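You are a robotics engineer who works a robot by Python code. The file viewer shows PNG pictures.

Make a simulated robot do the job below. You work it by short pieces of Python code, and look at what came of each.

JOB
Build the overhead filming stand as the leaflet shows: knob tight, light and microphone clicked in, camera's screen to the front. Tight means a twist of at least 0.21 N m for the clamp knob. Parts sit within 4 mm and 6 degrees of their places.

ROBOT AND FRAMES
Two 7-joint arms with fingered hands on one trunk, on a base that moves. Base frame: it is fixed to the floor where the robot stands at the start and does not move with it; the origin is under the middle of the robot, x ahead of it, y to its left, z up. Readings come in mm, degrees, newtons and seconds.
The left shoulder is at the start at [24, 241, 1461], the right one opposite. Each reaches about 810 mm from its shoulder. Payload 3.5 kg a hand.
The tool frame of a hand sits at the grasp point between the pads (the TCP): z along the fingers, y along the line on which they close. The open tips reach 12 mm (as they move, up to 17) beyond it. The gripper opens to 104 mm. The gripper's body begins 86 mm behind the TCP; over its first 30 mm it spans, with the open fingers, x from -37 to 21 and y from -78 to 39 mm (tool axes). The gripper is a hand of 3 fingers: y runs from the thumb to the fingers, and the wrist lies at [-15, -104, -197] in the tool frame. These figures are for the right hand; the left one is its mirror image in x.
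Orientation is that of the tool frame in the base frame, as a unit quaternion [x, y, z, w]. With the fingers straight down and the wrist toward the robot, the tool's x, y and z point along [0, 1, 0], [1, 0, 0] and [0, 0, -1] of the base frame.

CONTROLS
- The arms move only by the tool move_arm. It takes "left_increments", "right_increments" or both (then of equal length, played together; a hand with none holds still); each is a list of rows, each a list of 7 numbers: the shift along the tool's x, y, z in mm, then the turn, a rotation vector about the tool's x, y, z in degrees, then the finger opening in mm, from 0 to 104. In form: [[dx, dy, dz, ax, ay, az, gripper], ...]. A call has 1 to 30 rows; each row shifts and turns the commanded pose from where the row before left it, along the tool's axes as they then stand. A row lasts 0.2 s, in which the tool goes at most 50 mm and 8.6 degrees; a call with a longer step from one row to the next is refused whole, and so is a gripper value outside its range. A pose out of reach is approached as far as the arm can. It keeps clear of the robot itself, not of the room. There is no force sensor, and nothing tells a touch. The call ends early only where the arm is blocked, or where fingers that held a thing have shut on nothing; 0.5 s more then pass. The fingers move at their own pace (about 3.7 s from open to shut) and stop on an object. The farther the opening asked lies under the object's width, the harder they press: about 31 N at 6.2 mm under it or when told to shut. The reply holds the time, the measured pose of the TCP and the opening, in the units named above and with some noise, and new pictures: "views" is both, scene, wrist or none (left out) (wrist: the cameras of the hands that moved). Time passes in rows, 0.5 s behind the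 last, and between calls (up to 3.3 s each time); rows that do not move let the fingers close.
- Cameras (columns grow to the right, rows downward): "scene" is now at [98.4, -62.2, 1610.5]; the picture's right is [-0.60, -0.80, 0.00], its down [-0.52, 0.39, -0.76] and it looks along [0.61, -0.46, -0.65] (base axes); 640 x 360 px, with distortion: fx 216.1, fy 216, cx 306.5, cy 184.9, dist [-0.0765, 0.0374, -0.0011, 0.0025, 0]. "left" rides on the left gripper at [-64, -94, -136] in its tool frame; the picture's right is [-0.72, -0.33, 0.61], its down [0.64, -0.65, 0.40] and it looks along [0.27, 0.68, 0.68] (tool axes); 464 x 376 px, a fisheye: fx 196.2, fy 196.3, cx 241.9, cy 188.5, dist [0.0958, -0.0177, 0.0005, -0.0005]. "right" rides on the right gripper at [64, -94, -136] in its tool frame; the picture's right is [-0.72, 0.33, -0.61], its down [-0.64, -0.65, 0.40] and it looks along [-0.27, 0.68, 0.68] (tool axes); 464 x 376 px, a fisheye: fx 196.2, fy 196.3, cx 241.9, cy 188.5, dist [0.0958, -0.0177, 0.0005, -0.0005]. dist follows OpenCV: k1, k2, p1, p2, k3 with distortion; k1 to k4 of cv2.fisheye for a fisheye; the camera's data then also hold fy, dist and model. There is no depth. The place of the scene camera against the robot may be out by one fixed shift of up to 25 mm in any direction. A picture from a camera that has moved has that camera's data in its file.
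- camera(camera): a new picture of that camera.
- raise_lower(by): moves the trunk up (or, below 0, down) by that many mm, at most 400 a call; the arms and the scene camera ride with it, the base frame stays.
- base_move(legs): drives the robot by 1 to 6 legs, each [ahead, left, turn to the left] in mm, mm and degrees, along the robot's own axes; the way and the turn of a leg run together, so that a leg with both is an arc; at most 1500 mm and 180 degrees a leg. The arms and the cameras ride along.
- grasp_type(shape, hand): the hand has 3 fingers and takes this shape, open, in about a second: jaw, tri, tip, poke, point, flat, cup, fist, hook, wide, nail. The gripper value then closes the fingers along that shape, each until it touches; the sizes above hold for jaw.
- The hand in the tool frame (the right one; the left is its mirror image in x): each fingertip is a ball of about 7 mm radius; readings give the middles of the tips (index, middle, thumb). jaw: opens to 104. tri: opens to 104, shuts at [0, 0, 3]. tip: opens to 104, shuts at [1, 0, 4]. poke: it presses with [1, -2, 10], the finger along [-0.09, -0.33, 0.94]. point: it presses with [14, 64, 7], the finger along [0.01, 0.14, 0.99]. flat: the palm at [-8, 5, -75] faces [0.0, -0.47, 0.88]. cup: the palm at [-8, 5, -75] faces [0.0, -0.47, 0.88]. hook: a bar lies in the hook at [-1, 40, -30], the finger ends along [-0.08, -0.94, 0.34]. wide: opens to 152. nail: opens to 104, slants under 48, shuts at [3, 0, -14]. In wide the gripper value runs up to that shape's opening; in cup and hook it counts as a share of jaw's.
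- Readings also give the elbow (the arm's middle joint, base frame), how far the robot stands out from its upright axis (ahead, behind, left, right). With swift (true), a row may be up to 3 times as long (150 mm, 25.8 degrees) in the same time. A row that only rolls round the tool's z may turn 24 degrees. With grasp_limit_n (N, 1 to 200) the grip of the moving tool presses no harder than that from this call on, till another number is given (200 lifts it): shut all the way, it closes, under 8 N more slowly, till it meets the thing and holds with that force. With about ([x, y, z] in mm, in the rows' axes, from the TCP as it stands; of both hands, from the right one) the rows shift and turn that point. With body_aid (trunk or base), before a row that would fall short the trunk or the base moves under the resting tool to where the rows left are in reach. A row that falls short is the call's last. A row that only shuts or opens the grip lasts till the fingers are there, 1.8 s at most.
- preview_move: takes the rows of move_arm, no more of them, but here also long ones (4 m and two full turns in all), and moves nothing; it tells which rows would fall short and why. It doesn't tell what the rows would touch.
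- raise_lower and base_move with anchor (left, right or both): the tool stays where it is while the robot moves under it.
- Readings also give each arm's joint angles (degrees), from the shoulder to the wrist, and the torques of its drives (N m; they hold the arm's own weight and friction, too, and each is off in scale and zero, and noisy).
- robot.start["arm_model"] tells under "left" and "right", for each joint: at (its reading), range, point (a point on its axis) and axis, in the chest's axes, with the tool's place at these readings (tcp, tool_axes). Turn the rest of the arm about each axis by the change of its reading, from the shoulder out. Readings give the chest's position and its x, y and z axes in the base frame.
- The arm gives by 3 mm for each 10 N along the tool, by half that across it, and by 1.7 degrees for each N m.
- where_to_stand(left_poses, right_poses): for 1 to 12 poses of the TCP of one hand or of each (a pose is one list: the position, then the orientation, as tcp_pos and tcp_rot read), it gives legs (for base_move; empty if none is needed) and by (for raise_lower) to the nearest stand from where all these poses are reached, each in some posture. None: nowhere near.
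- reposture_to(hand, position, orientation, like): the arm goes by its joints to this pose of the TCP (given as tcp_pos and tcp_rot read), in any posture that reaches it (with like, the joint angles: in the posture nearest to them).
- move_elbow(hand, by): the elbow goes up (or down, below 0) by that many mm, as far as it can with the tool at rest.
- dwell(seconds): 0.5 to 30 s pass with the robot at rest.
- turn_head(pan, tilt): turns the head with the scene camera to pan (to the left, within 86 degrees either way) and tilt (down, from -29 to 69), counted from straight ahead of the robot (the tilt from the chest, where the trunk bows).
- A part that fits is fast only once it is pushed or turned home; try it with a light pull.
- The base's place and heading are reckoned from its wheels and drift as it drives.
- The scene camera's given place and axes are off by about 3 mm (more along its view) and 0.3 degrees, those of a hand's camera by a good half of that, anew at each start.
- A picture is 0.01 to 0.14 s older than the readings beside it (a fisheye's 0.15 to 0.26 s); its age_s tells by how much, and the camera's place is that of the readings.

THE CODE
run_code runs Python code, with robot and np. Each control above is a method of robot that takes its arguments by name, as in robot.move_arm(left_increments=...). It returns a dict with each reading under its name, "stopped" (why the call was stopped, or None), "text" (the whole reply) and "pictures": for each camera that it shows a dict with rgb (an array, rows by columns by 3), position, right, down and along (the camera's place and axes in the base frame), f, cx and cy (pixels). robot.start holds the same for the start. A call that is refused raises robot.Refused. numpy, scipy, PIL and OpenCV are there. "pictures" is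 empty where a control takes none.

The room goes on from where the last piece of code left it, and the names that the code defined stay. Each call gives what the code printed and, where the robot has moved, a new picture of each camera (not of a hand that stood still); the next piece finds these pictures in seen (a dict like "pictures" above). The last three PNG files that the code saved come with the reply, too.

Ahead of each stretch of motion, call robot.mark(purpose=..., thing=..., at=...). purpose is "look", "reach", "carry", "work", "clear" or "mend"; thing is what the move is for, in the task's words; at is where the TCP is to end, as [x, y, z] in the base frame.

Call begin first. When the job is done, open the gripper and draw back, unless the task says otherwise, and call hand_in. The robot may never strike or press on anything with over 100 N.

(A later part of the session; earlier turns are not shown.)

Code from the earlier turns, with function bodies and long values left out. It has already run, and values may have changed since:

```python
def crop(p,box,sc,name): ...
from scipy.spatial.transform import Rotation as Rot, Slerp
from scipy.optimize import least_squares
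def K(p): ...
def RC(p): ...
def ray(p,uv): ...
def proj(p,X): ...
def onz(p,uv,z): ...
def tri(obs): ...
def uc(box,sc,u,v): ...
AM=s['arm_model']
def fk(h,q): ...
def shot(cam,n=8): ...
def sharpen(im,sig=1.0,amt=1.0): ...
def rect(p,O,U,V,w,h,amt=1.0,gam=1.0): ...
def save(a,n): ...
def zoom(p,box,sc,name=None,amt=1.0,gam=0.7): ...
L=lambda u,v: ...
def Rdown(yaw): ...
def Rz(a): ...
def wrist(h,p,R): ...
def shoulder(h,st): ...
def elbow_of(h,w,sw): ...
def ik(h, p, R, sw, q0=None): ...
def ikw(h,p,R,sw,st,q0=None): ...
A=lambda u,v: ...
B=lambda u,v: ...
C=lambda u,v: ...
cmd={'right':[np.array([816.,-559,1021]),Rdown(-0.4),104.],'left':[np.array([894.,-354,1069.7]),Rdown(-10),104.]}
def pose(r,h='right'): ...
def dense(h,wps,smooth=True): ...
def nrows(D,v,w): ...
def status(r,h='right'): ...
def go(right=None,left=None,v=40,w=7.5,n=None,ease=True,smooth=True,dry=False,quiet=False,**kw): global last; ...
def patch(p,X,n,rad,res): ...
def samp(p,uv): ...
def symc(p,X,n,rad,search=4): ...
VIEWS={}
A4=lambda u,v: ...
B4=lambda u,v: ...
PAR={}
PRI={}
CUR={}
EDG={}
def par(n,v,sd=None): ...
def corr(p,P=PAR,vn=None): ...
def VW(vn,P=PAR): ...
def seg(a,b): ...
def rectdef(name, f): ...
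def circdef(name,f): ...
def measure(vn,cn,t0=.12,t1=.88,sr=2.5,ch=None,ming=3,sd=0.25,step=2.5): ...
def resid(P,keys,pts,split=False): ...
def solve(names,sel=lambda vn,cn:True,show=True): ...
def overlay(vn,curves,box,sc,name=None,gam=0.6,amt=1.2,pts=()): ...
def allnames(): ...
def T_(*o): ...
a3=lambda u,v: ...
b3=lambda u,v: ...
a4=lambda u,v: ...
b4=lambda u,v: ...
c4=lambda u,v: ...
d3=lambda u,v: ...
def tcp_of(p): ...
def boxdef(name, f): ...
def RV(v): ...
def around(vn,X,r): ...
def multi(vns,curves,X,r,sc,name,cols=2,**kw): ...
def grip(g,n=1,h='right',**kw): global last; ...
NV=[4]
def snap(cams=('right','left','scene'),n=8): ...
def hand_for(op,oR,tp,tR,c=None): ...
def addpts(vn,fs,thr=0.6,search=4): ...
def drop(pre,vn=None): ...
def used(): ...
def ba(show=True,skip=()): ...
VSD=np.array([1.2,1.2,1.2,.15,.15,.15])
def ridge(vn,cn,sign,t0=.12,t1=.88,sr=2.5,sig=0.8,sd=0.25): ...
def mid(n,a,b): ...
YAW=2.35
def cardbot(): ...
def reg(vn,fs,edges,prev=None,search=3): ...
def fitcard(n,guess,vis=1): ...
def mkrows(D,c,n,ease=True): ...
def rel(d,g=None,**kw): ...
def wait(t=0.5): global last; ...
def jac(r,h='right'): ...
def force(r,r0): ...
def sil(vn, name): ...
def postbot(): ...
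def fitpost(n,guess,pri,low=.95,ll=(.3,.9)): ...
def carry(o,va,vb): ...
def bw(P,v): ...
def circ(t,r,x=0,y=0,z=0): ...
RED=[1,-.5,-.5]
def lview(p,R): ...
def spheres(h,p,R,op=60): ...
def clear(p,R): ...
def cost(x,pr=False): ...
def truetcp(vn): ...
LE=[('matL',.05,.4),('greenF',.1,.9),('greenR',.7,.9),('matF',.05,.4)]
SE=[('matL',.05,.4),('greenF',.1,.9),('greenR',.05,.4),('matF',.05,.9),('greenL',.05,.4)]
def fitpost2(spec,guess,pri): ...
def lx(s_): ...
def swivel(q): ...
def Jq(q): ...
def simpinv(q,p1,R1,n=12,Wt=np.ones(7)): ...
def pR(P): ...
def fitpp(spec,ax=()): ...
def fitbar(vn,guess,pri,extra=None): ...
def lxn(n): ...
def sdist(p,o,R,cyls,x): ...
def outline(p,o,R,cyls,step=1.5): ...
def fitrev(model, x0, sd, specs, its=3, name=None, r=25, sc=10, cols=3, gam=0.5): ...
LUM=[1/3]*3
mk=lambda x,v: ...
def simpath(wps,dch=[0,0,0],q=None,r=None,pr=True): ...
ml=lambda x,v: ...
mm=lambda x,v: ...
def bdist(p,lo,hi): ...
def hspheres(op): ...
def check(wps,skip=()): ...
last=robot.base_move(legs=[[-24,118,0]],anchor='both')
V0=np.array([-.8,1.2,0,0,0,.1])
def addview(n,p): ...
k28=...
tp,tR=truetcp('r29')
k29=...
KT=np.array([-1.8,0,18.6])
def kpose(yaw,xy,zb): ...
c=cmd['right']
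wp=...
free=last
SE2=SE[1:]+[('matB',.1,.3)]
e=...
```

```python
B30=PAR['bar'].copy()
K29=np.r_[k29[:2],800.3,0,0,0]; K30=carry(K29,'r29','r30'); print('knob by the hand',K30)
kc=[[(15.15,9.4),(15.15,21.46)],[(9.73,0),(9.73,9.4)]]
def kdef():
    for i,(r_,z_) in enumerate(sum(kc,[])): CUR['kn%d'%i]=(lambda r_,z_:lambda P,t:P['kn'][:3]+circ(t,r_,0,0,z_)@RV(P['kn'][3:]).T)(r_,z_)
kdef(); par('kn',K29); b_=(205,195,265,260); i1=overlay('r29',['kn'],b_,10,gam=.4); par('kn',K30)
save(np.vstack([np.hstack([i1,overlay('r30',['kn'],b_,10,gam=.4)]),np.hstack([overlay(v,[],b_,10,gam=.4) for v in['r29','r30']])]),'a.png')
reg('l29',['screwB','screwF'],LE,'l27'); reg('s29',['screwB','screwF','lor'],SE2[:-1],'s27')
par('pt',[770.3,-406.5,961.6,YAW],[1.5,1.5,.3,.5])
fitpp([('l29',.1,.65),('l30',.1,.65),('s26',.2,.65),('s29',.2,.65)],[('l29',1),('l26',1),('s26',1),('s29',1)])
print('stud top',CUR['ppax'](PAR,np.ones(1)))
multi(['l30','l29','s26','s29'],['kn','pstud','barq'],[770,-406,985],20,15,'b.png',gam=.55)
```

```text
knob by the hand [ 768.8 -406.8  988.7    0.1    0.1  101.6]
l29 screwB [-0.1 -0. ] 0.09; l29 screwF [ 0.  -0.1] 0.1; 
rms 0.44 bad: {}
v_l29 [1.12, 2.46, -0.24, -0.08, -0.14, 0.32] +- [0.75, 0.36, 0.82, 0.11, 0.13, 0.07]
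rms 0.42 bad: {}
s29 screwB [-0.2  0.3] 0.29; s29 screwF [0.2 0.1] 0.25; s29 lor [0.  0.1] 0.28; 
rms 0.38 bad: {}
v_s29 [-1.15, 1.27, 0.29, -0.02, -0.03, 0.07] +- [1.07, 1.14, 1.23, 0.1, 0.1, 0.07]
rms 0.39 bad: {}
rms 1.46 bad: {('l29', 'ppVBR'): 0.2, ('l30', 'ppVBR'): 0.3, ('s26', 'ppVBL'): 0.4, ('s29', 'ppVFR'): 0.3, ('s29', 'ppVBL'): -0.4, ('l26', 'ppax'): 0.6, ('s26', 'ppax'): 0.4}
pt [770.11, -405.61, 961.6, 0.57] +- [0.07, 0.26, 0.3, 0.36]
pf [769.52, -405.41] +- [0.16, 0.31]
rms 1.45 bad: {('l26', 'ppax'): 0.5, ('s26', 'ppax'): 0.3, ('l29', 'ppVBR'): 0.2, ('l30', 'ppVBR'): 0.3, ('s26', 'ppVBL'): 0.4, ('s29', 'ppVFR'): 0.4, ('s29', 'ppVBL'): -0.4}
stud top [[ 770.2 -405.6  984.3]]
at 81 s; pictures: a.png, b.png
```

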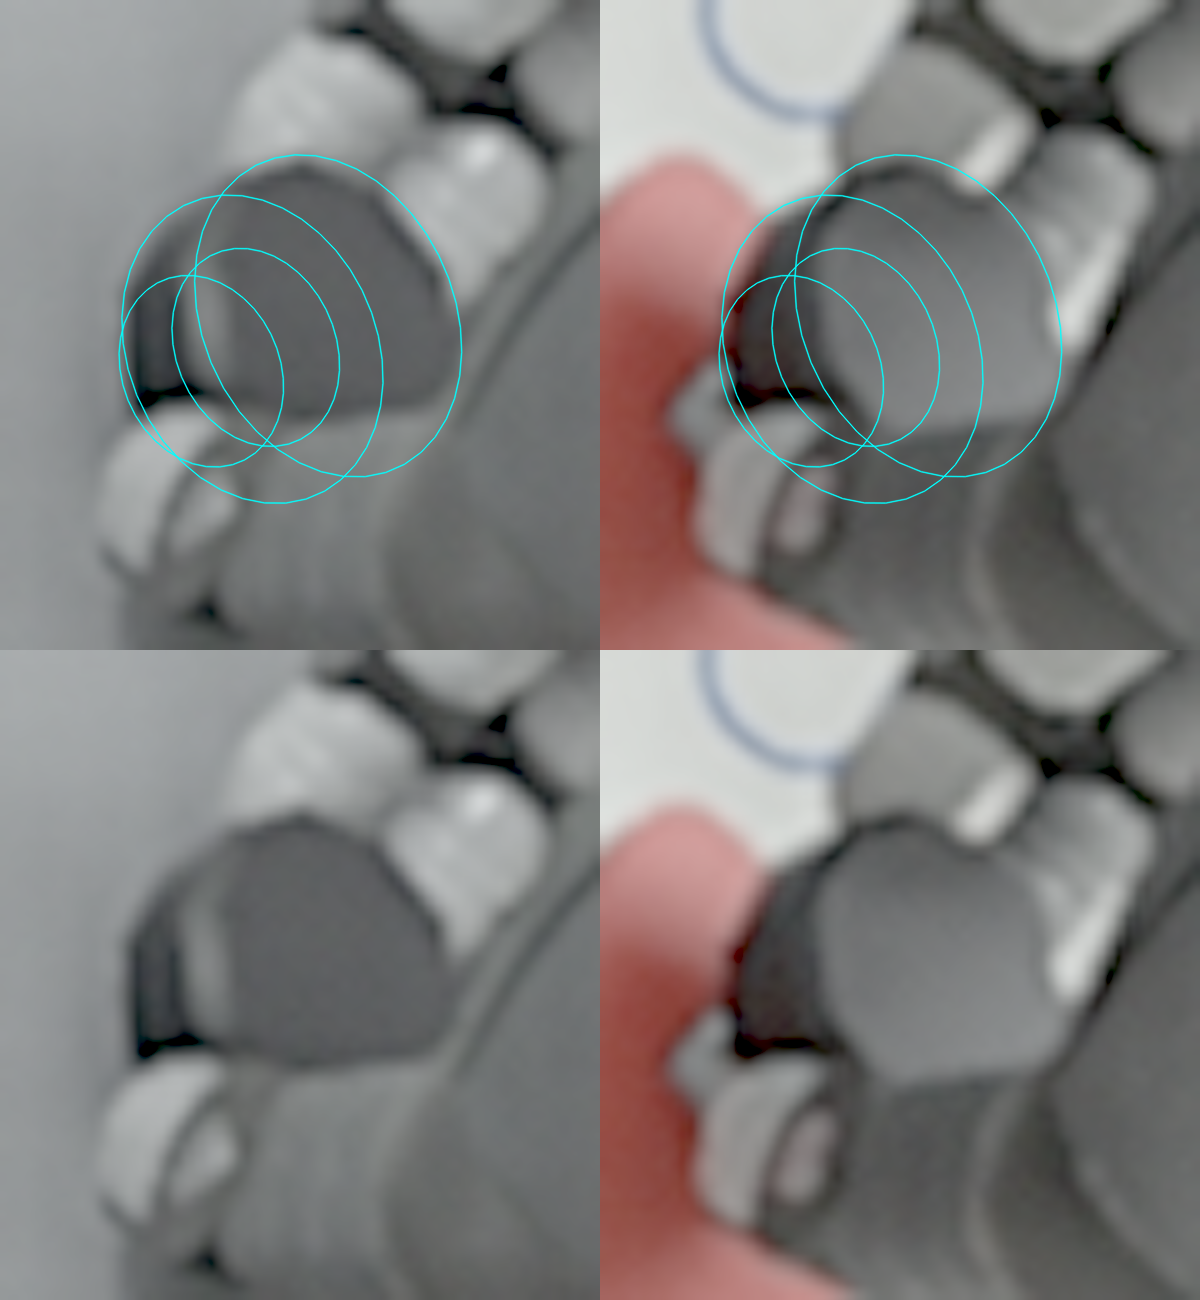

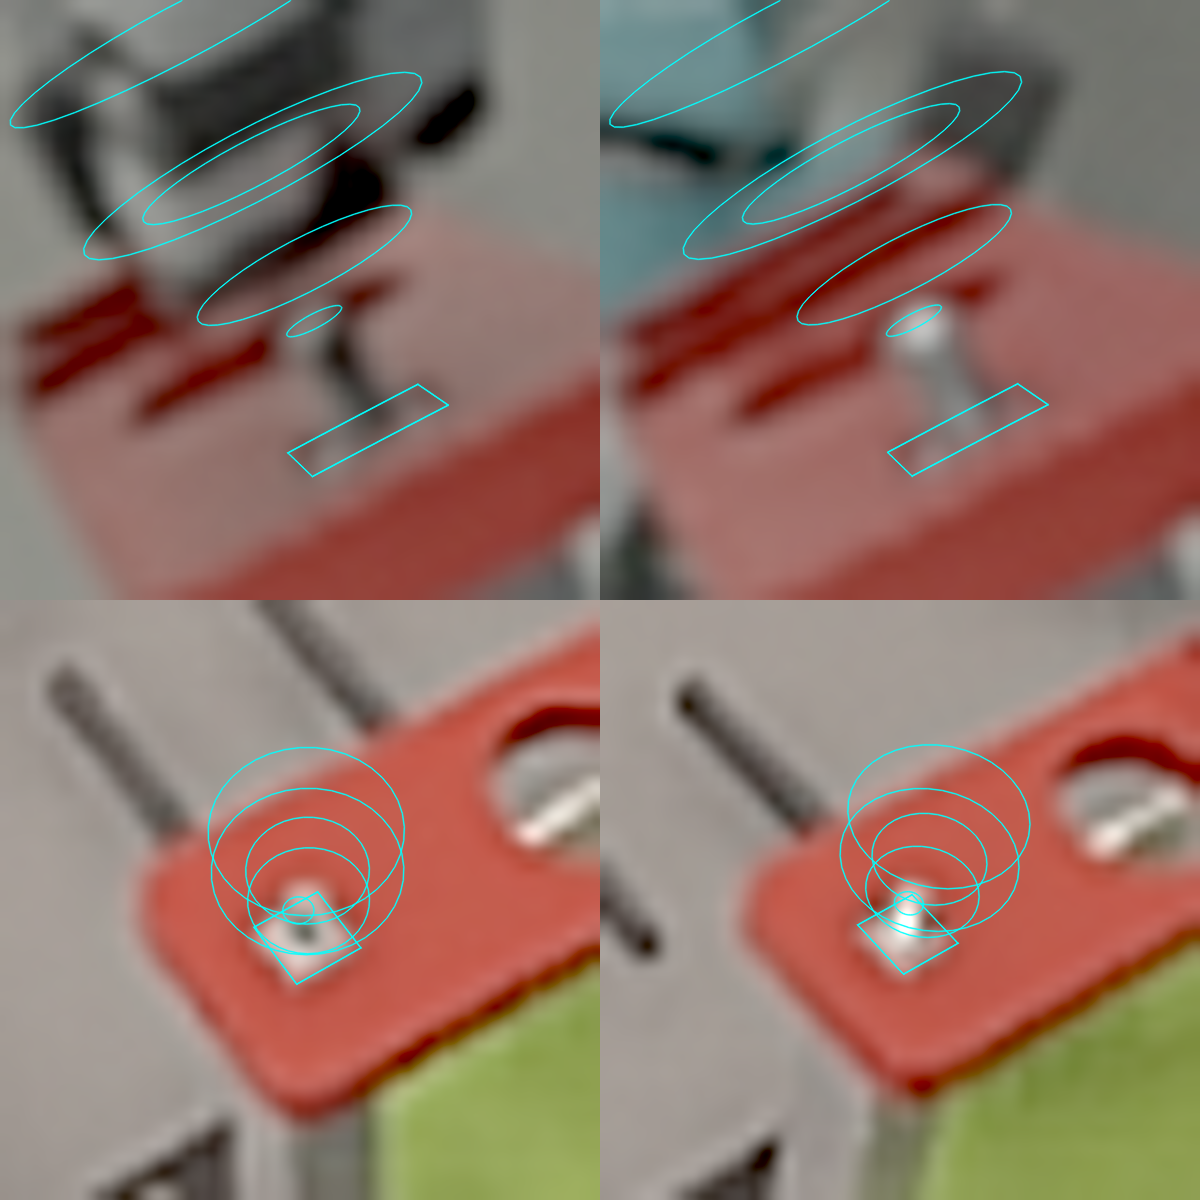

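```python
c=cmd['right']; e0=pose(last)[0]-c[0]
go(right=[(c[0]+[1.0,.9,-2],c[1],0),(c[0]+[1.0,.9,-7.5],c[1],0)],v=2,ease=False); wait(); f=force(last,free)
RE3=[('greenF',.1,.9),('greenR',.05,.25),('matF',.05,.95),('matB',.05,.45),('matL',.02,.2)]
snap(); reg('r31',['screwF','pink'],RE3,'r30'); reg('l31',['screwB','screwF'],LE,'l30')
par('kn',carry(K29,'r29','r31')); print(PAR['kn'],'true-cmd',truetcp('r31')[0]-cmd['right'][0])
multi(['r31','l31'],['kn2','pstud','barq'],[770,-406,985],26,12,'b.png',gam=.55)
```

```text
r t 82.1 stop None pos [ 768.7 -406.8 1000. ] err [-0.8 -0.6  0.2] rot err [0.21, 0.14, 0.06] open 23.1
   tips [[6.2, 17.6, 3.9], [-11.2, 17.0, 4.2], [-0.7, -20.5, 3.8]] elbow [549.2, -584.1, 1132.3] q [40.0, 44.6, -33.1, 99.8, 93.7, -99.3, -74.9] tq [9.99, 3.62, 4.67, 2.02, 0.55, 0.2, -0.01] chest [456.0, -117.6, 1302.1]
r t 82.6 stop None pos [ 768.7 -406.8 1000. ] err [-0.8 -0.6  0.2] rot err [0.21, 0.14, 0.06] open 23.1
   tips [[6.2, 17.6, 3.9], [-11.2, 17.0, 4.2], [-0.7, -20.5, 3.8]] elbow [549.2, -584.1, 1132.3] q [40.0, 44.6, -33.1, 99.8, 93.7, -99.3, -74.9] tq [10.44, 4.01, 4.72, 2.3, 0.65, 0.13, 0.03] chest [456.0, -117.6, 1302.1]
   force on hand [-0.  -0.4 -0.5] torque [0.1, 0.03, -0.03]
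view 31 tcp from camera [ 768.7 -407.6  998.4] minus cmd [-0.7 -1.4 -1.4] [0.23, 0.08, 0.03]
r31 screwF [-0.6 -0.1] 0.06; r31 pink [-1.  -0.2] 0.24; 
rms 0.44 bad: {}
v_r31 [0.45, 1.33, 1.11, -0.06, -0.17, 0.03] +- [0.46, 0.73, 0.45, 0.12, 0.08, 0.05]
rms 0.44 bad: {}
l31 screwB [-0.1  0.1] 0.11; l31 screwF [-0.  -0.1] 0.11; 
rms 0.44 bad: {}
v_l31 [1.23, 2.56, -0.19, -0.1, -0.14, 0.29] +- [0.75, 0.36, 0.81, 0.11, 0.13, 0.07]
rms 0.45 bad: {}
[ 770.6 -405.8  980.8    0.1    0.1  101.6] true-cmd [ 0.1 -0.2 -0.3]
at 83 s; pictures: scene, right, b.png
```

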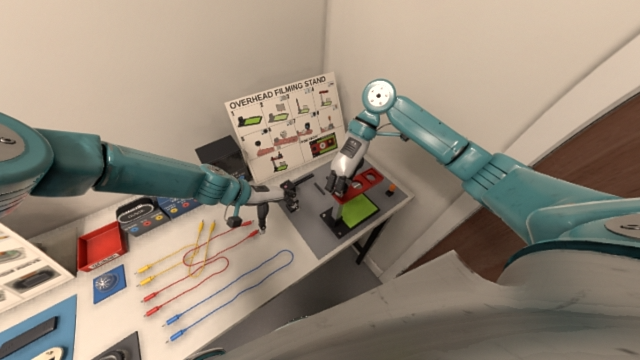

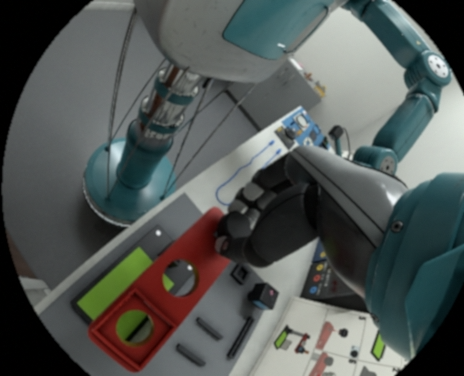

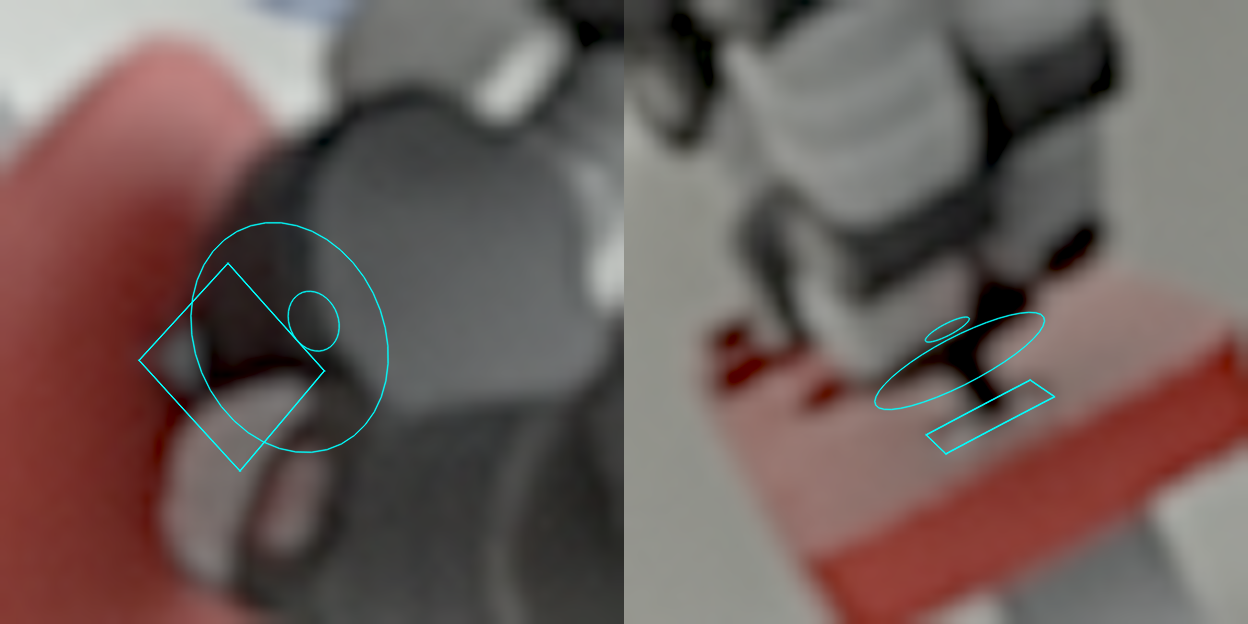

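```python
free=last
for i in range(3):
    rel([-.1,-.1,-3],v=2,ease=False); f=force(last,free)
    if f[2]>2.5 or pose(last)[0][2]-cmd['right'][0][2]>2: break
wait(); force(last,free)
snap(); reg('r32',['screwF','pink'],RE3,'r31'); reg('l32',['screwB','screwF'],LE,'l31')
par('kn',carry(K29,'r29','r32')); print(PAR['kn'],'true-cmd',truetcp('r32')[0]-cmd['right'][0])
multi(['r32','l32'],['kn2','pstud','barq'],[770,-406,985],26,12,'b.png',gam=.55)
```

```text
r t 83.2 stop None pos [ 767.7 -407.3  996.8] err [-1.7 -1.  -0. ] rot err [0.21, 0.14, 0.06] open 23.1
   tips [[6.2, 17.6, 3.9], [-11.2, 17.0, 4.2], [-0.7, -20.5, 3.8]] elbow [548.2, -578.7, 1132.8] q [39.7, 44.6, -33.1, 99.9, 93.5, -99.0, -75.1] tq [9.89, 4.1, 4.76, 2.27, 0.64, 0.18, 0.04] chest [456.0, -117.6, 1302.1]
   force on hand [0.4 0.1 0.5] torque [-0.09, 0.09, 0.08]
r t 83.9 stop None pos [ 767.2 -408.   994.5] err [-2.1 -1.6  0.7] rot err [0.21, 0.14, 0.06] open 23.1
   tips [[6.2, 17.6, 3.9], [-11.2, 17.0, 4.2], [-0.7, -20.5, 3.8]] elbow [543.4, -579.3, 1131.1] q [39.4, 44.5, -33.2, 99.6, 93.3, -98.7, -75.5] tq [9.45, 3.35, 4.21, 1.93, 0.37, 0.13, -0.02] chest [456.0, -117.6, 1302.2]
   force on hand [-0.8 -0.6  2.7] torque [0.06, -0.11, -0.09]
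r t 84.4 stop None pos [ 767.1 -408.   994.6] err [-2.2 -1.6  0.8] rot err [0.21, 0.14, 0.06] open 23.1
   tips [[6.2, 17.6, 3.9], [-11.2, 17.0, 4.2], [-0.7, -20.5, 3.8]] elbow [543.4, -579.3, 1131.1] q [39.4, 44.5, -33.2, 99.6, 93.3, -98.7, -75.5] tq [9.77, 3.87, 4.2, 2.12, 0.42, 0.09, 0.01] chest [455.9, -117.5, 1302.1]
   force on hand [-0.  -0.3  2. ] torque [0.08, -0.0, -0.02]
view 32 tcp from camera [ 768.3 -406.7  993.9] minus cmd [-1.  -0.4  0.1] [0.31, -0.04, -0.05]
r32 screwF [ 0.5 -0.2] 0.11; r32 pink [0.6 0.2] 0.22; 
rms 0.39 bad: {}
v_r32 [0.48, 0.8, 0.07, -0.1, -0.08, 0.1] +- [0.44, 0.71, 0.44, 0.12, 0.07, 0.05]
rms 0.4 bad: {}
l32 screwB [-0.  0.] 0.12; l32 screwF [ 0.1 -0. ] 0.16; 
rms 0.44 bad: {}
v_l32 [1.34, 2.55, -0.17, -0.1, -0.14, 0.3] +- [0.75, 0.36, 0.82, 0.11, 0.13, 0.07]
rms 0.44 bad: {}
[ 769.8 -405.6  975.2    0.1    0.   101.6] true-cmd [-0.5  0.2  0. ]
at 84 s; pictures: scene, right, b.png
```

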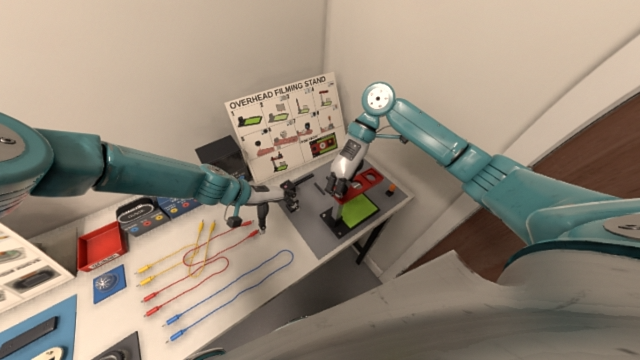

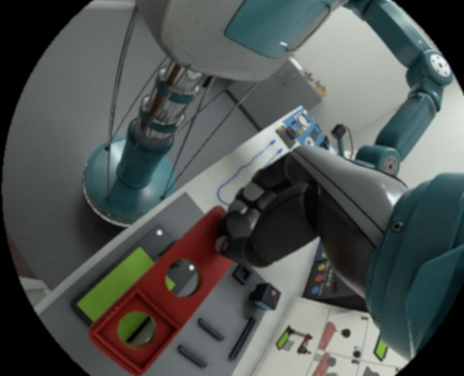

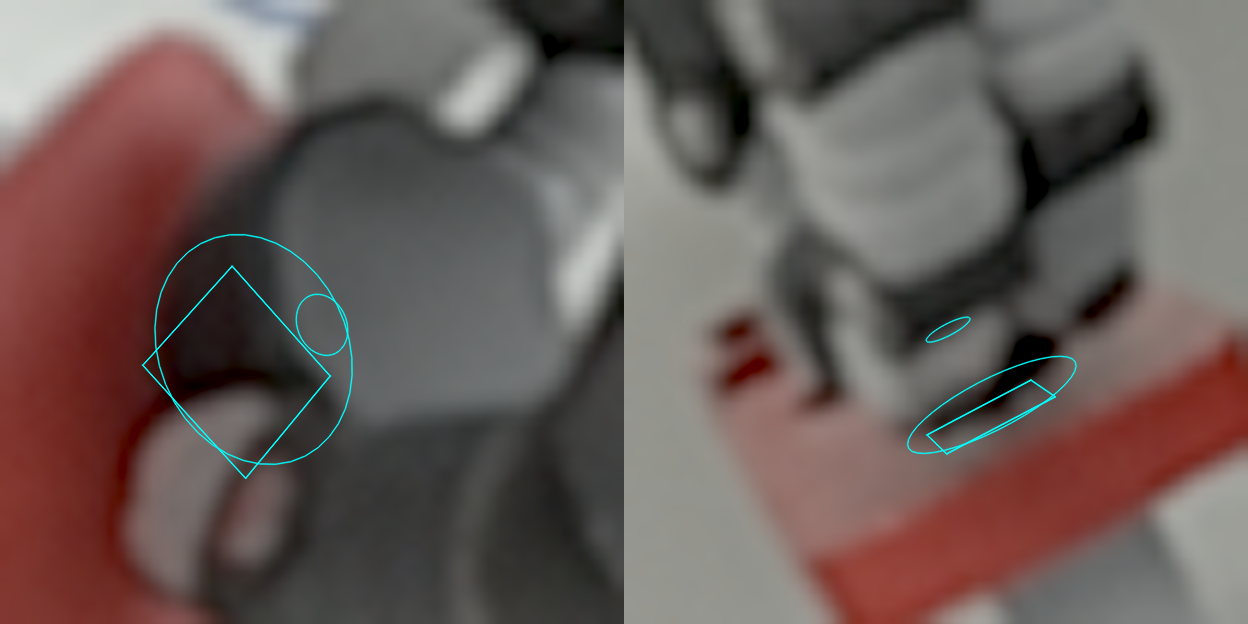

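```python
robot.mark(purpose="work",thing="clamp knob (screw down)",at=[770,-406,991])
KA=np.array([-1.4,0.3,0])
def yawof(R): return np.degrees(np.arctan2(R[1,1],R[0,1]))
TQ=[]
def roll(a,step=15,g=None,**kw):
    # a>0: clockwise from above
    global last
    c=cmd['right']; n=int(np.ceil(abs(a)/step-1e-6)); gs=[c[2]]*n if g is None else (list(g) if np.ndim(g) else [g]*n)
    last=robot.move_arm(right_increments=[[0,0,0,0,0,a/n,float(x)] for x in gs],about=KA.tolist(),**kw)
    R=c[1]@Rz(a); cmd['right']=[c[0]+c[1]@KA-R@KA,R,float(gs[-1])]; print('yaw',round(yawof(R),1)); status(last); TQ.append((yawof(R),gs[-1],last)); return last
# gravity model from free readings
def greg(r):
    q=np.array(r['right_joint angles']); m=AM['right']; T=np.eye(4); ax=[];pt=[];Ts=[]; g=np.array(r['chest axes'])@[0,0,1.]
    for i in range(7):
        a=np.array(m['axis'][i]); p=np.array(m['point'][i]); ax.append(T[:3,:3]@a); pt.append(T[:3,:3]@p+T[:3,3])
        R=Rot.from_rotvec(a/np.linalg.norm(a)*np.radians(q[i]-m['at'][i])).as_matrix(); M=np.eye(4); M[:3,:3]=R; M[:3,3]=p-R@p; T=T@M; Ts.append(T)
    return ax,pt,Ts,g
rel([0,0,-.8],n=1,quiet=True,grasp_limit_n=10); ref=last
for i in range(3):
    roll(45)
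    if last['stopped']: break
wait(); snap()
```

```text
yaw 60.0
r t 86.1 stop None pos [ 766.4 -405.2  993.4] err [-2.8  0.1  0.4] rot err [-0.11, 0.03, 0.09] open 24.2
   tips [[6.2, 17.6, 3.9], [-11.2, 17.0, 4.2], [-3.1, -20.8, 3.4]] elbow [477.7, -603.2, 1129.7] q [22.6, 53.9, -23.0, 118.2, 79.2, -74.1, -33.1] tq [7.15, 5.73, 4.91, 2.01, 0.25, 0.35, 0.0] chest [456.0, -117.5, 1302.1]
yaw 15.0
r t 87.1 stop None pos [ 767.2 -405.7  994.8] err [-2.7 -1.3  1.8] rot err [-0.07, -0.09, 0.27] open 23.9
   tips [[6.2, 17.6, 3.9], [-11.2, 17.0, 4.2], [-1.0, -20.5, 2.7]] elbow [444.6, -586.9, 1107.2] q [11.1, 50.3, -18.7, 134.8, 41.5, -76.5, 21.0] tq [6.62, 4.69, 4.25, 2.09, -0.12, 0.22, 0.05] chest [456.1, -117.4, 1302.1]
yaw -30.0
r t 88.2 stop None pos [ 768.8 -405.2  993.8] err [-2.2 -0.8  0.8] rot err [-0.04, -0.16, 0.26] open 24.0
   tips [[6.2, 17.6, 3.9], [-11.2, 17.0, 4.2], [0.2, -20.9, 3.4]] elbow [484.4, -514.6, 1047.0] q [15.0, 31.9, -27.7, 138.2, 4.8, -108.5, 55.5] tq [6.26, 2.51, 2.31, 2.67, -0.5, -0.15, -0.05] chest [456.3, -117.5, 1302.1]
r t 88.7 stop None pos [ 769.1 -405.2  993.5] err [-1.9 -0.8  0.5] rot err [-0.14, -0.21, 0.26] open 24.0
   tips [[6.2, 17.6, 3.9], [-11.2, 17.0, 4.2], [0.2, -20.9, 3.4]] elbow [484.4, -514.6, 1047.0] q [15.0, 31.8, -27.7, 138.1, 4.8, -108.3, 55.4] tq [5.69, 3.04, 2.3, 2.44, -0.23, 0.01, -0.02] chest [456.1, -117.5, 1302.1]
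view 33 tcp from camera [ 770.1 -405.1  992.8] minus cmd [-0.9 -0.7 -0.2] [-0.19, -0.17, 0.21]
at 89 s; pictures: scene, right
```

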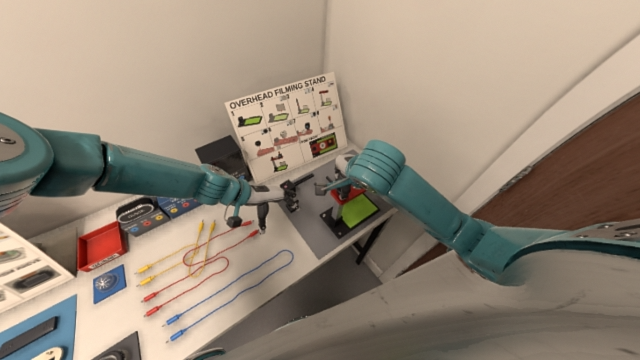

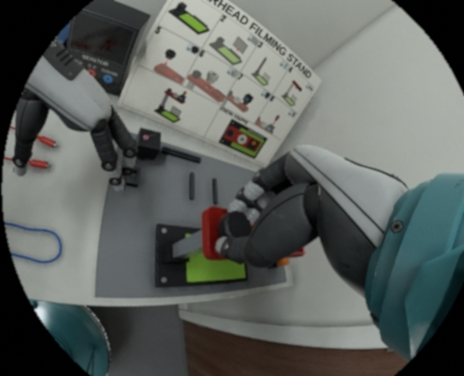

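```python
RE4=[('greenF',.1,.9),('greenL',.05,.3),('matL',.05,.6),('matF',.05,.9)]
reg('r33',['screwF','screwB','pink'],RE4); reg('l33',['screwB','screwF'],LE,'l32')
par('kn',carry(K29,'r29','r33')); print(PAR['kn'],'true-cmd',truetcp('r33')[0]-cmd['right'][0])
def side(vn,cx=770,y=-406,z=982,w=36,h=24,k=.08,gam=.55): return rect(VW(vn),[cx+w,y,z+h],[-k,0,0],[0,0,-k],int(2*w/k),int(2*h/k),amt=2,gam=gam)
save(np.vstack([side('l29'),side('l33')]),'a.png')
save(np.hstack([overlay(v,[],(195,190,265,265),8,gam=.45) for v in['r32','r33']]),'b.png')
```

```text
r33 screwF [-0.4  0.3] 0.09; r33 screwB [-0.5  0.2] 0.06; r33 pink [-0.4  0.5] 0.21; 
rms 0.4 bad: {}
v_r33 [-0.57, 0.91, 1.01, -0.01, -0.01, 0.12] +- [0.76, 0.76, 0.42, 0.13, 0.13, 0.05]
rms 0.39 bad: {}
l33 screwB [-0.2  0. ] 0.08; l33 screwF [-0.1 -0.2] 0.04; 
rms 0.47 bad: {}
v_l33 [1.09, 2.64, -0.44, -0.14, -0.15, 0.31] +- [0.75, 0.37, 0.83, 0.11, 0.13, 0.07]
rms 0.48 bad: {}
[ 769.5 -405.2  975.2    0.1   -0.2  -33.2] true-cmd [-1.2  0.3  0.8]
at 89 s; pictures: a.png, b.png
```

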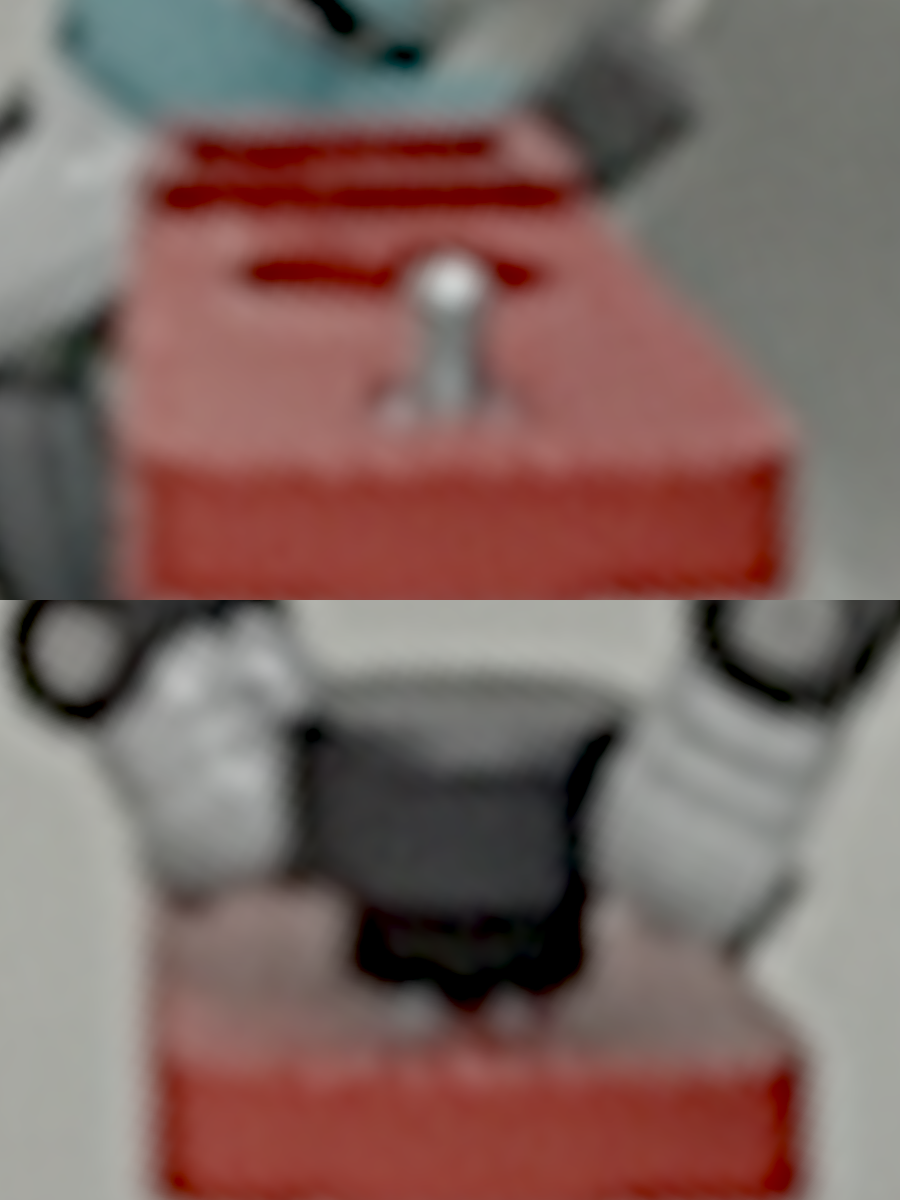

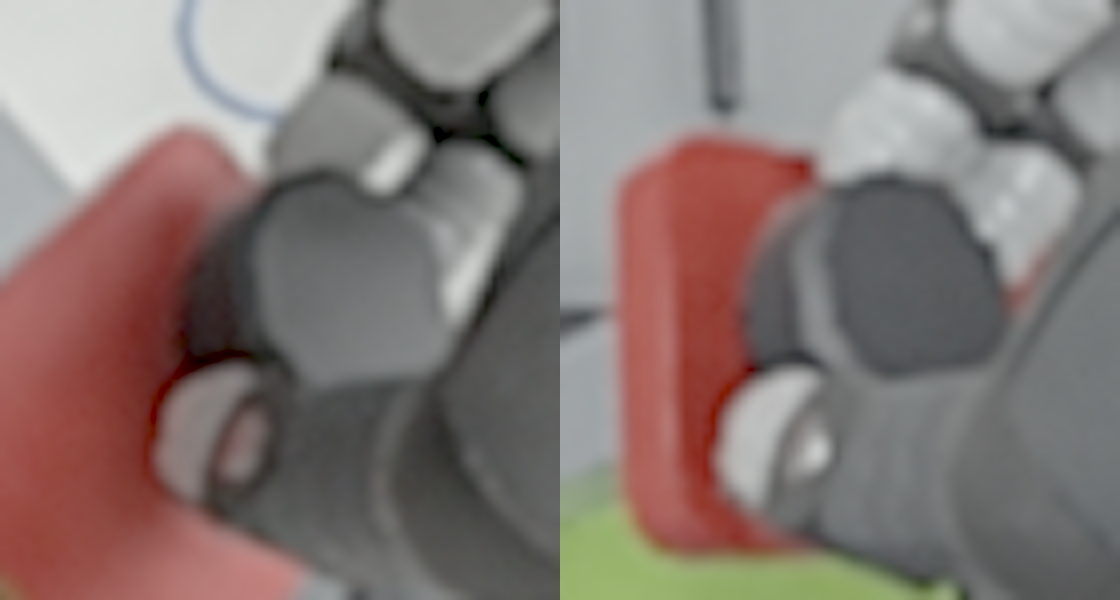

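```python
def stroke(push=1.5,lift=1.0,a=135,chunks=(135,)):
    global last
    grip(38)
    if lift: rel([0,0,lift],n=1,quiet=True)
    roll(-a,step=22.5); r0=last
    grip(0); r1=last
    if push: rel([0,0,-push],n=1,quiet=True)
    for ch in chunks:
        roll(ch,step=17)
        if last['stopped']: break
    return r0,r1
def look():
    wait(); snap(); n=NV[0]
    reg('r%d'%n,['screwF','screwB','pink'],RE4); reg('l%d'%n,['screwB','screwF'],LE,'l33')
    print('true tcp',truetcp('r%d'%n)[0])
stroke(); look()
save(np.vstack([side('l33'),side('l34')]),'a.png')
save(np.hstack([overlay(v,[],(195,190,265,265),8,gam=.45) for v in['r33','r34']]),'b.png')
```

```text
r t 89.9 stop None pos [ 768.4 -405.3  992.1] err [-2.6 -0.9 -0.9] rot err [-0.2, -0.11, 0.26] open 37.9
   tips [[5.5, 25.3, 3.6], [-12.0, 25.8, 4.3], [-0.3, -27.6, 3.0]] elbow [484.4, -514.6, 1047.0] q [14.9, 31.9, -27.7, 138.0, 4.7, -108.2, 55.5] tq [7.24, 2.41, 2.87, 3.0, -0.57, 0.3, 0.0] chest [456.0, -117.6, 1302.1]
yaw 105.0
r t 92.1 stop None pos [ 767.  -406.6  994.2] err [-2.3 -0.2  0.2] rot err [0.0, 0.0, 0.29] open 38.1
   tips [[5.5, 25.3, 3.6], [-11.3, 26.3, 3.9], [-0.3, -27.6, 3.0]] elbow [545.9, -583.9, 1136.1] q [41.1, 45.8, -35.8, 99.6, 94.7, -97.3, -75.6] tq [10.54, 3.63, 4.52, 1.88, 0.51, 0.06, 0.04] chest [456.4, -117.1, 1301.3]
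r t 93.6 stop None pos [ 766.4 -407.   994.3] err [-2.9 -0.6  0.3] rot err [-0.13, 0.1, 0.17] open 25.5
   tips [[5.6, 18.2, 3.8], [-10.8, 19.2, 2.6], [-0.3, -21.3, 3.7]] elbow [546.2, -587.7, 1137.8] q [40.9, 45.9, -35.8, 99.8, 94.5, -97.2, -75.5] tq [10.5, 3.67, 4.93, 2.05, 0.7, 0.07, 0.04] chest [456.3, -117.0, 1300.6]
yaw -30.0
r t 96.4 stop None pos [ 768.8 -405.1  994.4] err [-2.2 -0.7  1.9] rot err [0.0, 0.0, 0.0] open 25.3
   tips [[6.2, 17.7, 4.1], [-10.8, 19.2, 2.6], [0.5, -19.7, 2.0]] elbow [488.0, -522.3, 1054.6] q [16.3, 33.4, -29.3, 137.9, 6.1, -108.4, 57.9] tq [7.15, 2.45, 2.67, 2.63, -0.53, 0.06, -0.03] chest [456.2, -116.0, 1301.3]
r t 96.9 stop None pos [ 769.1 -405.7  993.3] err [-1.9 -1.3  0.8] rot err [0.06, -0.1, 0.0] open 23.7
   tips [[5.9, 17.5, 4.3], [-10.9, 18.0, 3.9], [1.8, -20.8, 3.3]] elbow [482.8, -521.0, 1052.7] q [16.2, 33.5, -29.2, 138.0, 6.2, -108.2, 57.8] tq [6.05, 3.17, 2.44, 2.44, -0.24, -0.07, -0.05] chest [456.1, -115.9, 1301.4]
view 34 tcp from camera [ 770.9 -404.6  993.1] minus cmd [-0.1 -0.2  0.6] [0.09, -0.04, 0.05]
r34 screwF [-1.2  0. ] 0.19; r34 screwB [-0.8 -0.3] 0.04; r34 pink [-0.8 -0.2] 0.22; 
rms 0.42 bad: {}
v_r34 [-0.56, 0.44, 0.8, -0.07, 0.08, 0.06] +- [0.77, 0.76, 0.43, 0.13, 0.13, 0.05]
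rms 0.41 bad: {}
l34 screwB [-0.1 -0. ] 0.09; l34 screwF [ 0. -0.] 0.15; 
rms 0.67 bad: {('l34', 'greenR'): -0.7}
v_l34 [1.32, 2.81, -0.16, -0.13, -0.14, 0.28] +- [0.76, 0.36, 0.83, 0.11, 0.13, 0.07]
rms 0.47 bad: {}
true tcp [ 770.3 -404.3  993.9]
at 97 s; pictures: scene, a.png, b.png
```

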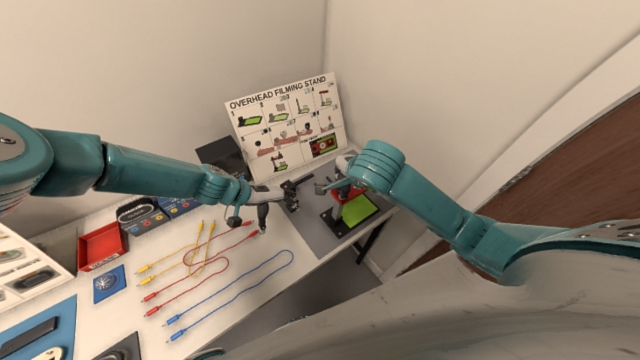

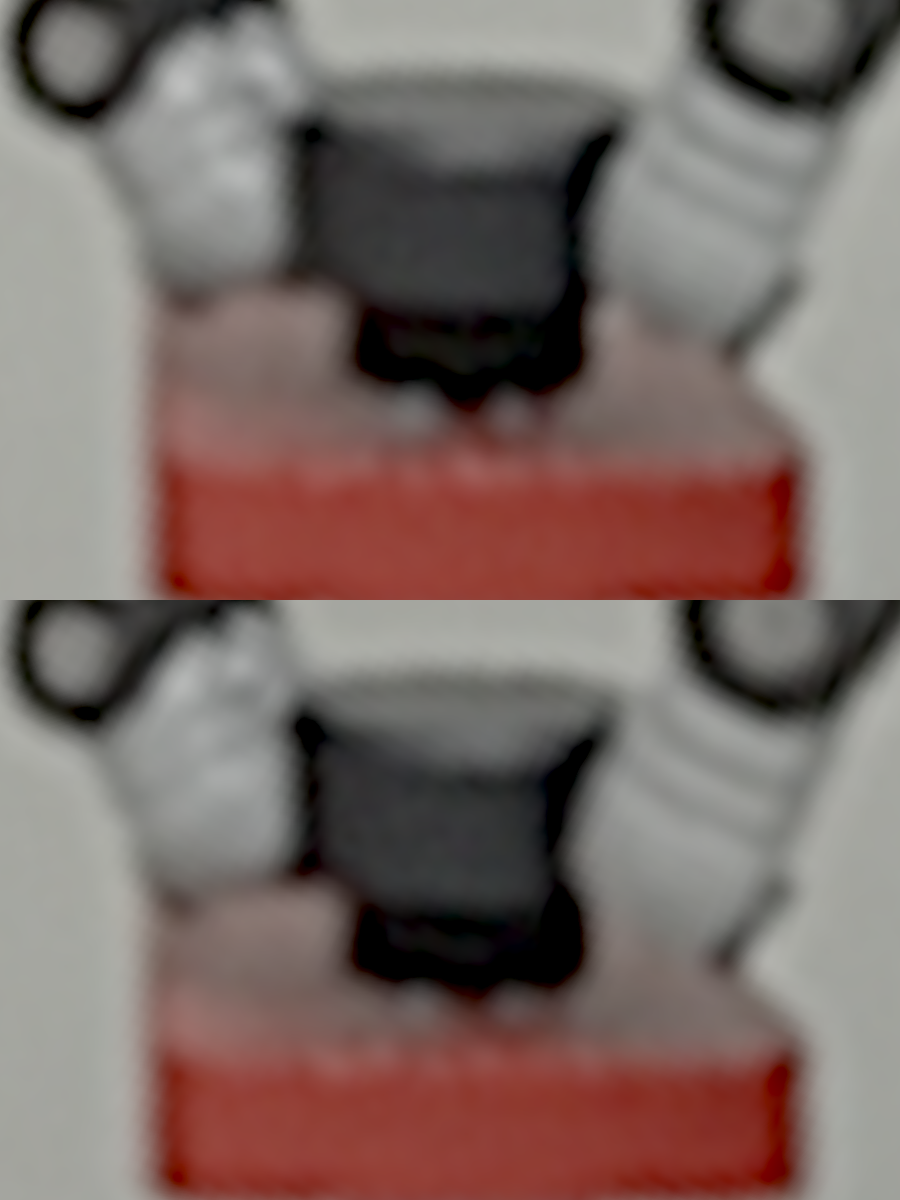

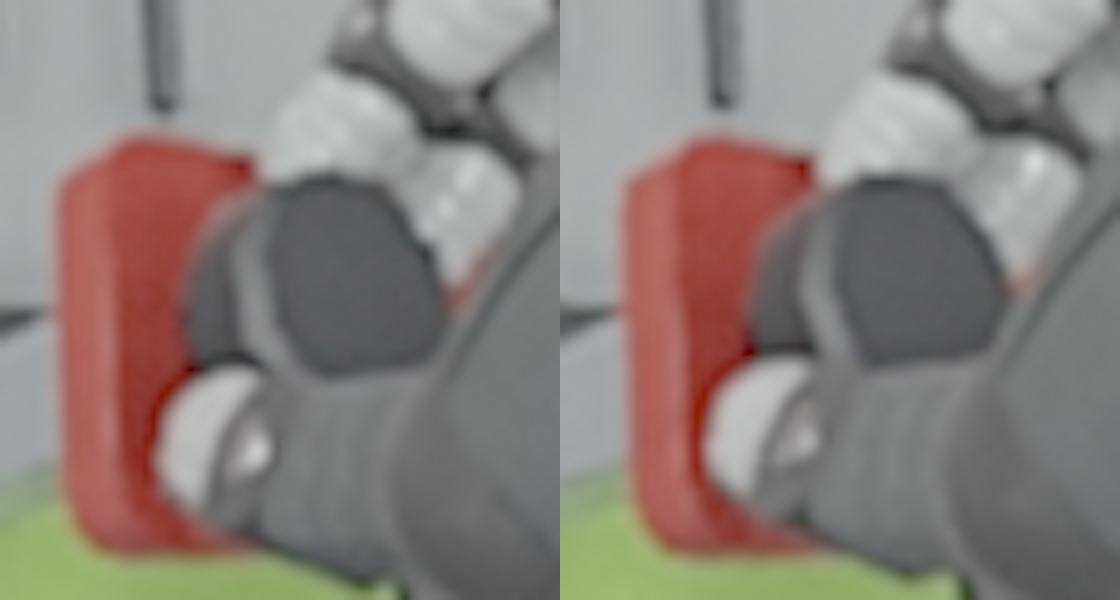

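```python
def shift(va,vb,x0,x1,z0,z1,y=-406):
    gx,gz=np.meshgrid(np.arange(x0,x1,.5),np.arange(z0,z1,.5)); X=np.stack([gx,0*gx+y,gz],-1)
    samp(VIEWS[va],np.zeros((1,2))); samp(VIEWS[vb],np.zeros((1,2)))
    pa=VW(va); a=samp(pa,proj(pa,X))
    r=least_squares(lambda d:(samp(VIEWS[vb],proj(pa,X+[d[0],0,d[1]]))*d[2]+d[3]-a).ravel(),[0.01,0.01,1,0])
    return np.round(r.x[:2],2)
def adv(va,vb):
    print(va,vb,'screwF',shift(va,vb,722,738,804,821,-395).tolist(),'socket',shift(va,vb,752,790,846,866,-396).tolist(),'bar end',shift(va,vb,738,802,956,977,-386).tolist(),'knob top',shift(va,vb,760,779,995,1005).tolist(),'hub',shift(va,vb,757,783,973,981).tolist())
adv('l33','l34'); adv('l29','l33'); adv('l32','l33')
for y_,g_,r_ in TQ: print(round(y_),g_,r_['right_joint torques'])
```

```text
l33 l34 screwF [-0.11, -0.51] socket [-0.03, 0.07] bar end [0.07, 0.41] knob top [-0.04, -0.21] hub [-0.11, 0.08]
l29 l33 screwF [0.09, 0.39] socket [0.02, -0.0] bar end [-2.39, -0.82] knob top [11.14, 3.25] hub [6.1, -12.57]
l32 l33 screwF [0.14, 0.5] socket [0.03, -0.11] bar end [-1.1, -0.38] knob top [7.36, 8.85] hub [1.56, 1.06]
60 0.0 [7.15, 5.73, 4.91, 2.01, 0.25, 0.35, 0.0]
15 0.0 [6.62, 4.69, 4.25, 2.09, -0.12, 0.22, 0.05]
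-30 0.0 [6.26, 2.51, 2.31, 2.67, -0.5, -0.15, -0.05]
105 38.0 [10.54, 3.63, 4.52, 1.88, 0.51, 0.06, 0.04]
-30 0.0 [7.15, 2.45, 2.67, 2.63, -0.53, 0.06, -0.03]
at 97 s; pictures: none, as the robot has not moved
```

```python
def stroke(back=120,to=-32,push=1.5,lift=1.2,step=19):
    global last
    if lift: rel([0,0,lift],g=38,n=2,ease=False,quiet=True)
    else: grip(38)
    roll(yawof(cmd['right'][1])-back,step=22.5)
    grip(0)
    if push: rel([0,0,-push],n=1,quiet=True)
    roll(back-to,step=step)
stroke(push=2.0); look(); adv('l33','l35')
stroke(); look(); adv('l33','l36')
save(np.vstack([side('l33'),side('l36')]),'a.png')
```

```text
yaw 120.0
r t 100.2 stop None pos [ 766.3 -408.1  993.2] err [-3.2 -1.4 -0.5] rot err [0.22, 0.06, 0.13] open 38.0
   tips [[5.6, 26.3, 4.1], [-10.3, 26.6, 3.8], [0.5, -26.7, 3.6]] elbow [572.1, -581.5, 1149.7] q [47.5, 43.8, -43.1, 94.7, 96.9, -103.3, -87.7] tq [11.23, 2.91, 4.56, 2.12, 0.5, -0.02, 0.06] chest [456.2, -115.9, 1300.9]
r t 101.7 stop None pos [ 766.2 -408.1  993.1] err [-3.3 -1.4 -0.6] rot err [0.08, 0.14, 0.16] open 24.2
   tips [[5.4, 18.3, 3.7], [-10.7, 17.3, 4.6], [-0.9, -21.2, 2.8]] elbow [572.1, -581.5, 1149.7] q [47.5, 43.8, -43.1, 94.7, 96.9, -103.3, -87.6] tq [11.15, 3.28, 4.85, 1.97, 0.62, 0.0, 0.06] chest [456.1, -116.0, 1300.9]
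yaw -32.0
r t 104.1 stop None pos [ 768.8 -405.3  993. ] err [-2.2 -0.9  1.3] rot err [0.16, -0.04, 0.15] open 23.9
   tips [[5.4, 18.3, 3.7], [-10.7, 17.3, 4.6], [-0.9, -21.2, 2.8]] elbow [494.4, -542.9, 1069.2] q [20.4, 37.6, -34.7, 137.8, 8.9, -108.9, 65.4] tq [6.51, 2.2, 2.4, 2.34, -0.14, 0.15, 0.08] chest [456.2, -116.1, 1300.6]
r t 104.6 stop None pos [ 768.5 -405.6  993. ] err [-2.5 -1.2  1.3] rot err [-0.06, 0.1, 0.31] open 23.9
   tips [[5.4, 18.3, 3.7], [-10.7, 17.3, 4.6], [-0.9, -21.2, 2.8]] elbow [494.4, -539.5, 1066.0] q [20.6, 37.6, -34.8, 137.7, 8.9, -109.0, 65.3] tq [6.56, 2.76, 2.59, 2.26, -0.16, 0.17, 0.01] chest [455.7, -116.3, 1300.6]
view 35 tcp from camera [ 770.  -404.7  992.9] minus cmd [-1.  -0.3  1.2] [-0.17, 0.03, 0.27]
r35 screwF [-0.3  0.5] 0.1; r35 screwB [-0.7  0.2] 0.17; r35 pink [-0.5  0.3] 0.18; 
rms 0.5 bad: {}
v_r35 [-0.41, 0.7, 0.35, 0.02, -0.03, 0.08] +- [0.77, 0.75, 0.43, 0.13, 0.13, 0.05]
rms 0.5 bad: {}
l35 screwB [-0.1 -0. ] 0.13; l35 screwF [-0.  -0.3] 0.05; 
rms 0.68 bad: {('l35', 'greenR'): -0.6}
v_l35 [1.15, 2.45, -0.56, -0.13, -0.15, 0.3] +- [0.75, 0.37, 0.82, 0.11, 0.13, 0.07]
rms 0.49 bad: {}
true tcp [ 769.8 -403.9  993.2]
l33 l35 screwF [-0.03, 0.05] socket [-0.0, -0.09] bar end [0.25, -0.39] knob top [0.26, -0.8] hub [0.16, -0.96]
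yaw 120.0
r t 107.9 stop None pos [ 767.9 -408.3  992.8] err [-1.6 -1.6 -0.1] rot err [0.25, -0.05, 0.27] open 37.8
   tips [[6.1, 26.1, 4.2], [-10.5, 25.9, 4.0], [0.6, -26.8, 3.0]] elbow [573.4, -582.2, 1151.0] q [48.9, 44.8, -45.3, 94.6, 98.3, -101.8, -88.2] tq [11.5, 3.14, 4.75, 1.73, 0.51, -0.06, 0.0] chest [455.9, -116.3, 1300.6]
r t 109.5 stop None pos [ 768.1 -407.7  994.2] err [-1.4 -1.   1.3] rot err [0.0, 0.0, 0.13] open 26.2
   tips [[6.3, 18.2, 4.1], [-10.6, 17.8, 2.4], [-0.3, -21.6, 3.0]] elbow [573.4, -582.2, 1151.0] q [48.9, 44.7, -45.4, 94.6, 98.0, -101.9, -87.9] tq [10.88, 3.5, 5.17, 1.96, 0.52, 0.04, 0.01] chest [455.8, -116.3, 1300.6]
yaw -32.0
r t 112.1 stop None pos [ 769.2 -404.9  991.6] err [-1.8 -0.5  0.2] rot err [0.41, -0.03, 0.15] open 25.9
   tips [[6.3, 18.2, 4.1], [-10.8, 17.6, 3.1], [0.0, -20.6, 1.5]] elbow [498.9, -547.2, 1074.5] q [21.1, 38.9, -35.7, 137.8, 10.0, -108.2, 67.0] tq [7.19, 2.35, 2.75, 2.45, -0.43, 0.03, -0.01] chest [455.9, -116.3, 1301.0]
r t 112.6 stop None pos [ 769.3 -405.   992. ] err [-1.7 -0.6  0.6] rot err [0.06, -0.1, 0.15] open 24.6
   tips [[6.3, 18.2, 4.1], [-11.0, 17.8, 4.1], [0.3, -20.4, 3.5]] elbow [495.9, -547.3, 1073.7] q [21.2, 38.8, -35.8, 137.8, 9.9, -108.4, 66.9] tq [7.01, 2.36, 2.69, 2.57, -0.27, 0.1, 0.01] chest [455.8, -116.4, 1301.0]
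view 36 tcp from camera [ 770.5 -403.4  992.4] minus cmd [-0.5  0.9  1. ] [0.14, -0.12, 0.28]
r36 screwF [-1.3 -0.1] 0.13; r36 screwB [-1.  -0.4] 0.04; r36 pink [-0.9 -0.3] 0.27; 
rms 0.47 bad: {}
v_r36 [-0.67, 0.16, 0.59, -0.12, 0.08, 0.15] +- [0.77, 0.75, 0.42, 0.13, 0.13, 0.05]
rms 0.45 bad: {}
l36 screwB [-0.2 -0.1] 0.07; l36 screwF [-0.1 -0.2] 0.08; 
rms 0.67 bad: {('l36', 'greenR'): -0.6}
v_l36 [1.1, 2.82, -0.37, -0.13, -0.16, 0.3] +- [0.75, 0.37, 0.83, 0.11, 0.13, 0.07]
rms 0.45 bad: {}
true tcp [ 769.9 -403.4  993.2]
l33 l36 screwF [-0.03, -0.18] socket [-0.07, -0.06] bar end [0.01, -0.17] knob top [-0.08, -1.07] hub [-0.05, -1.14]
at 113 s; pictures: scene, a.png
```

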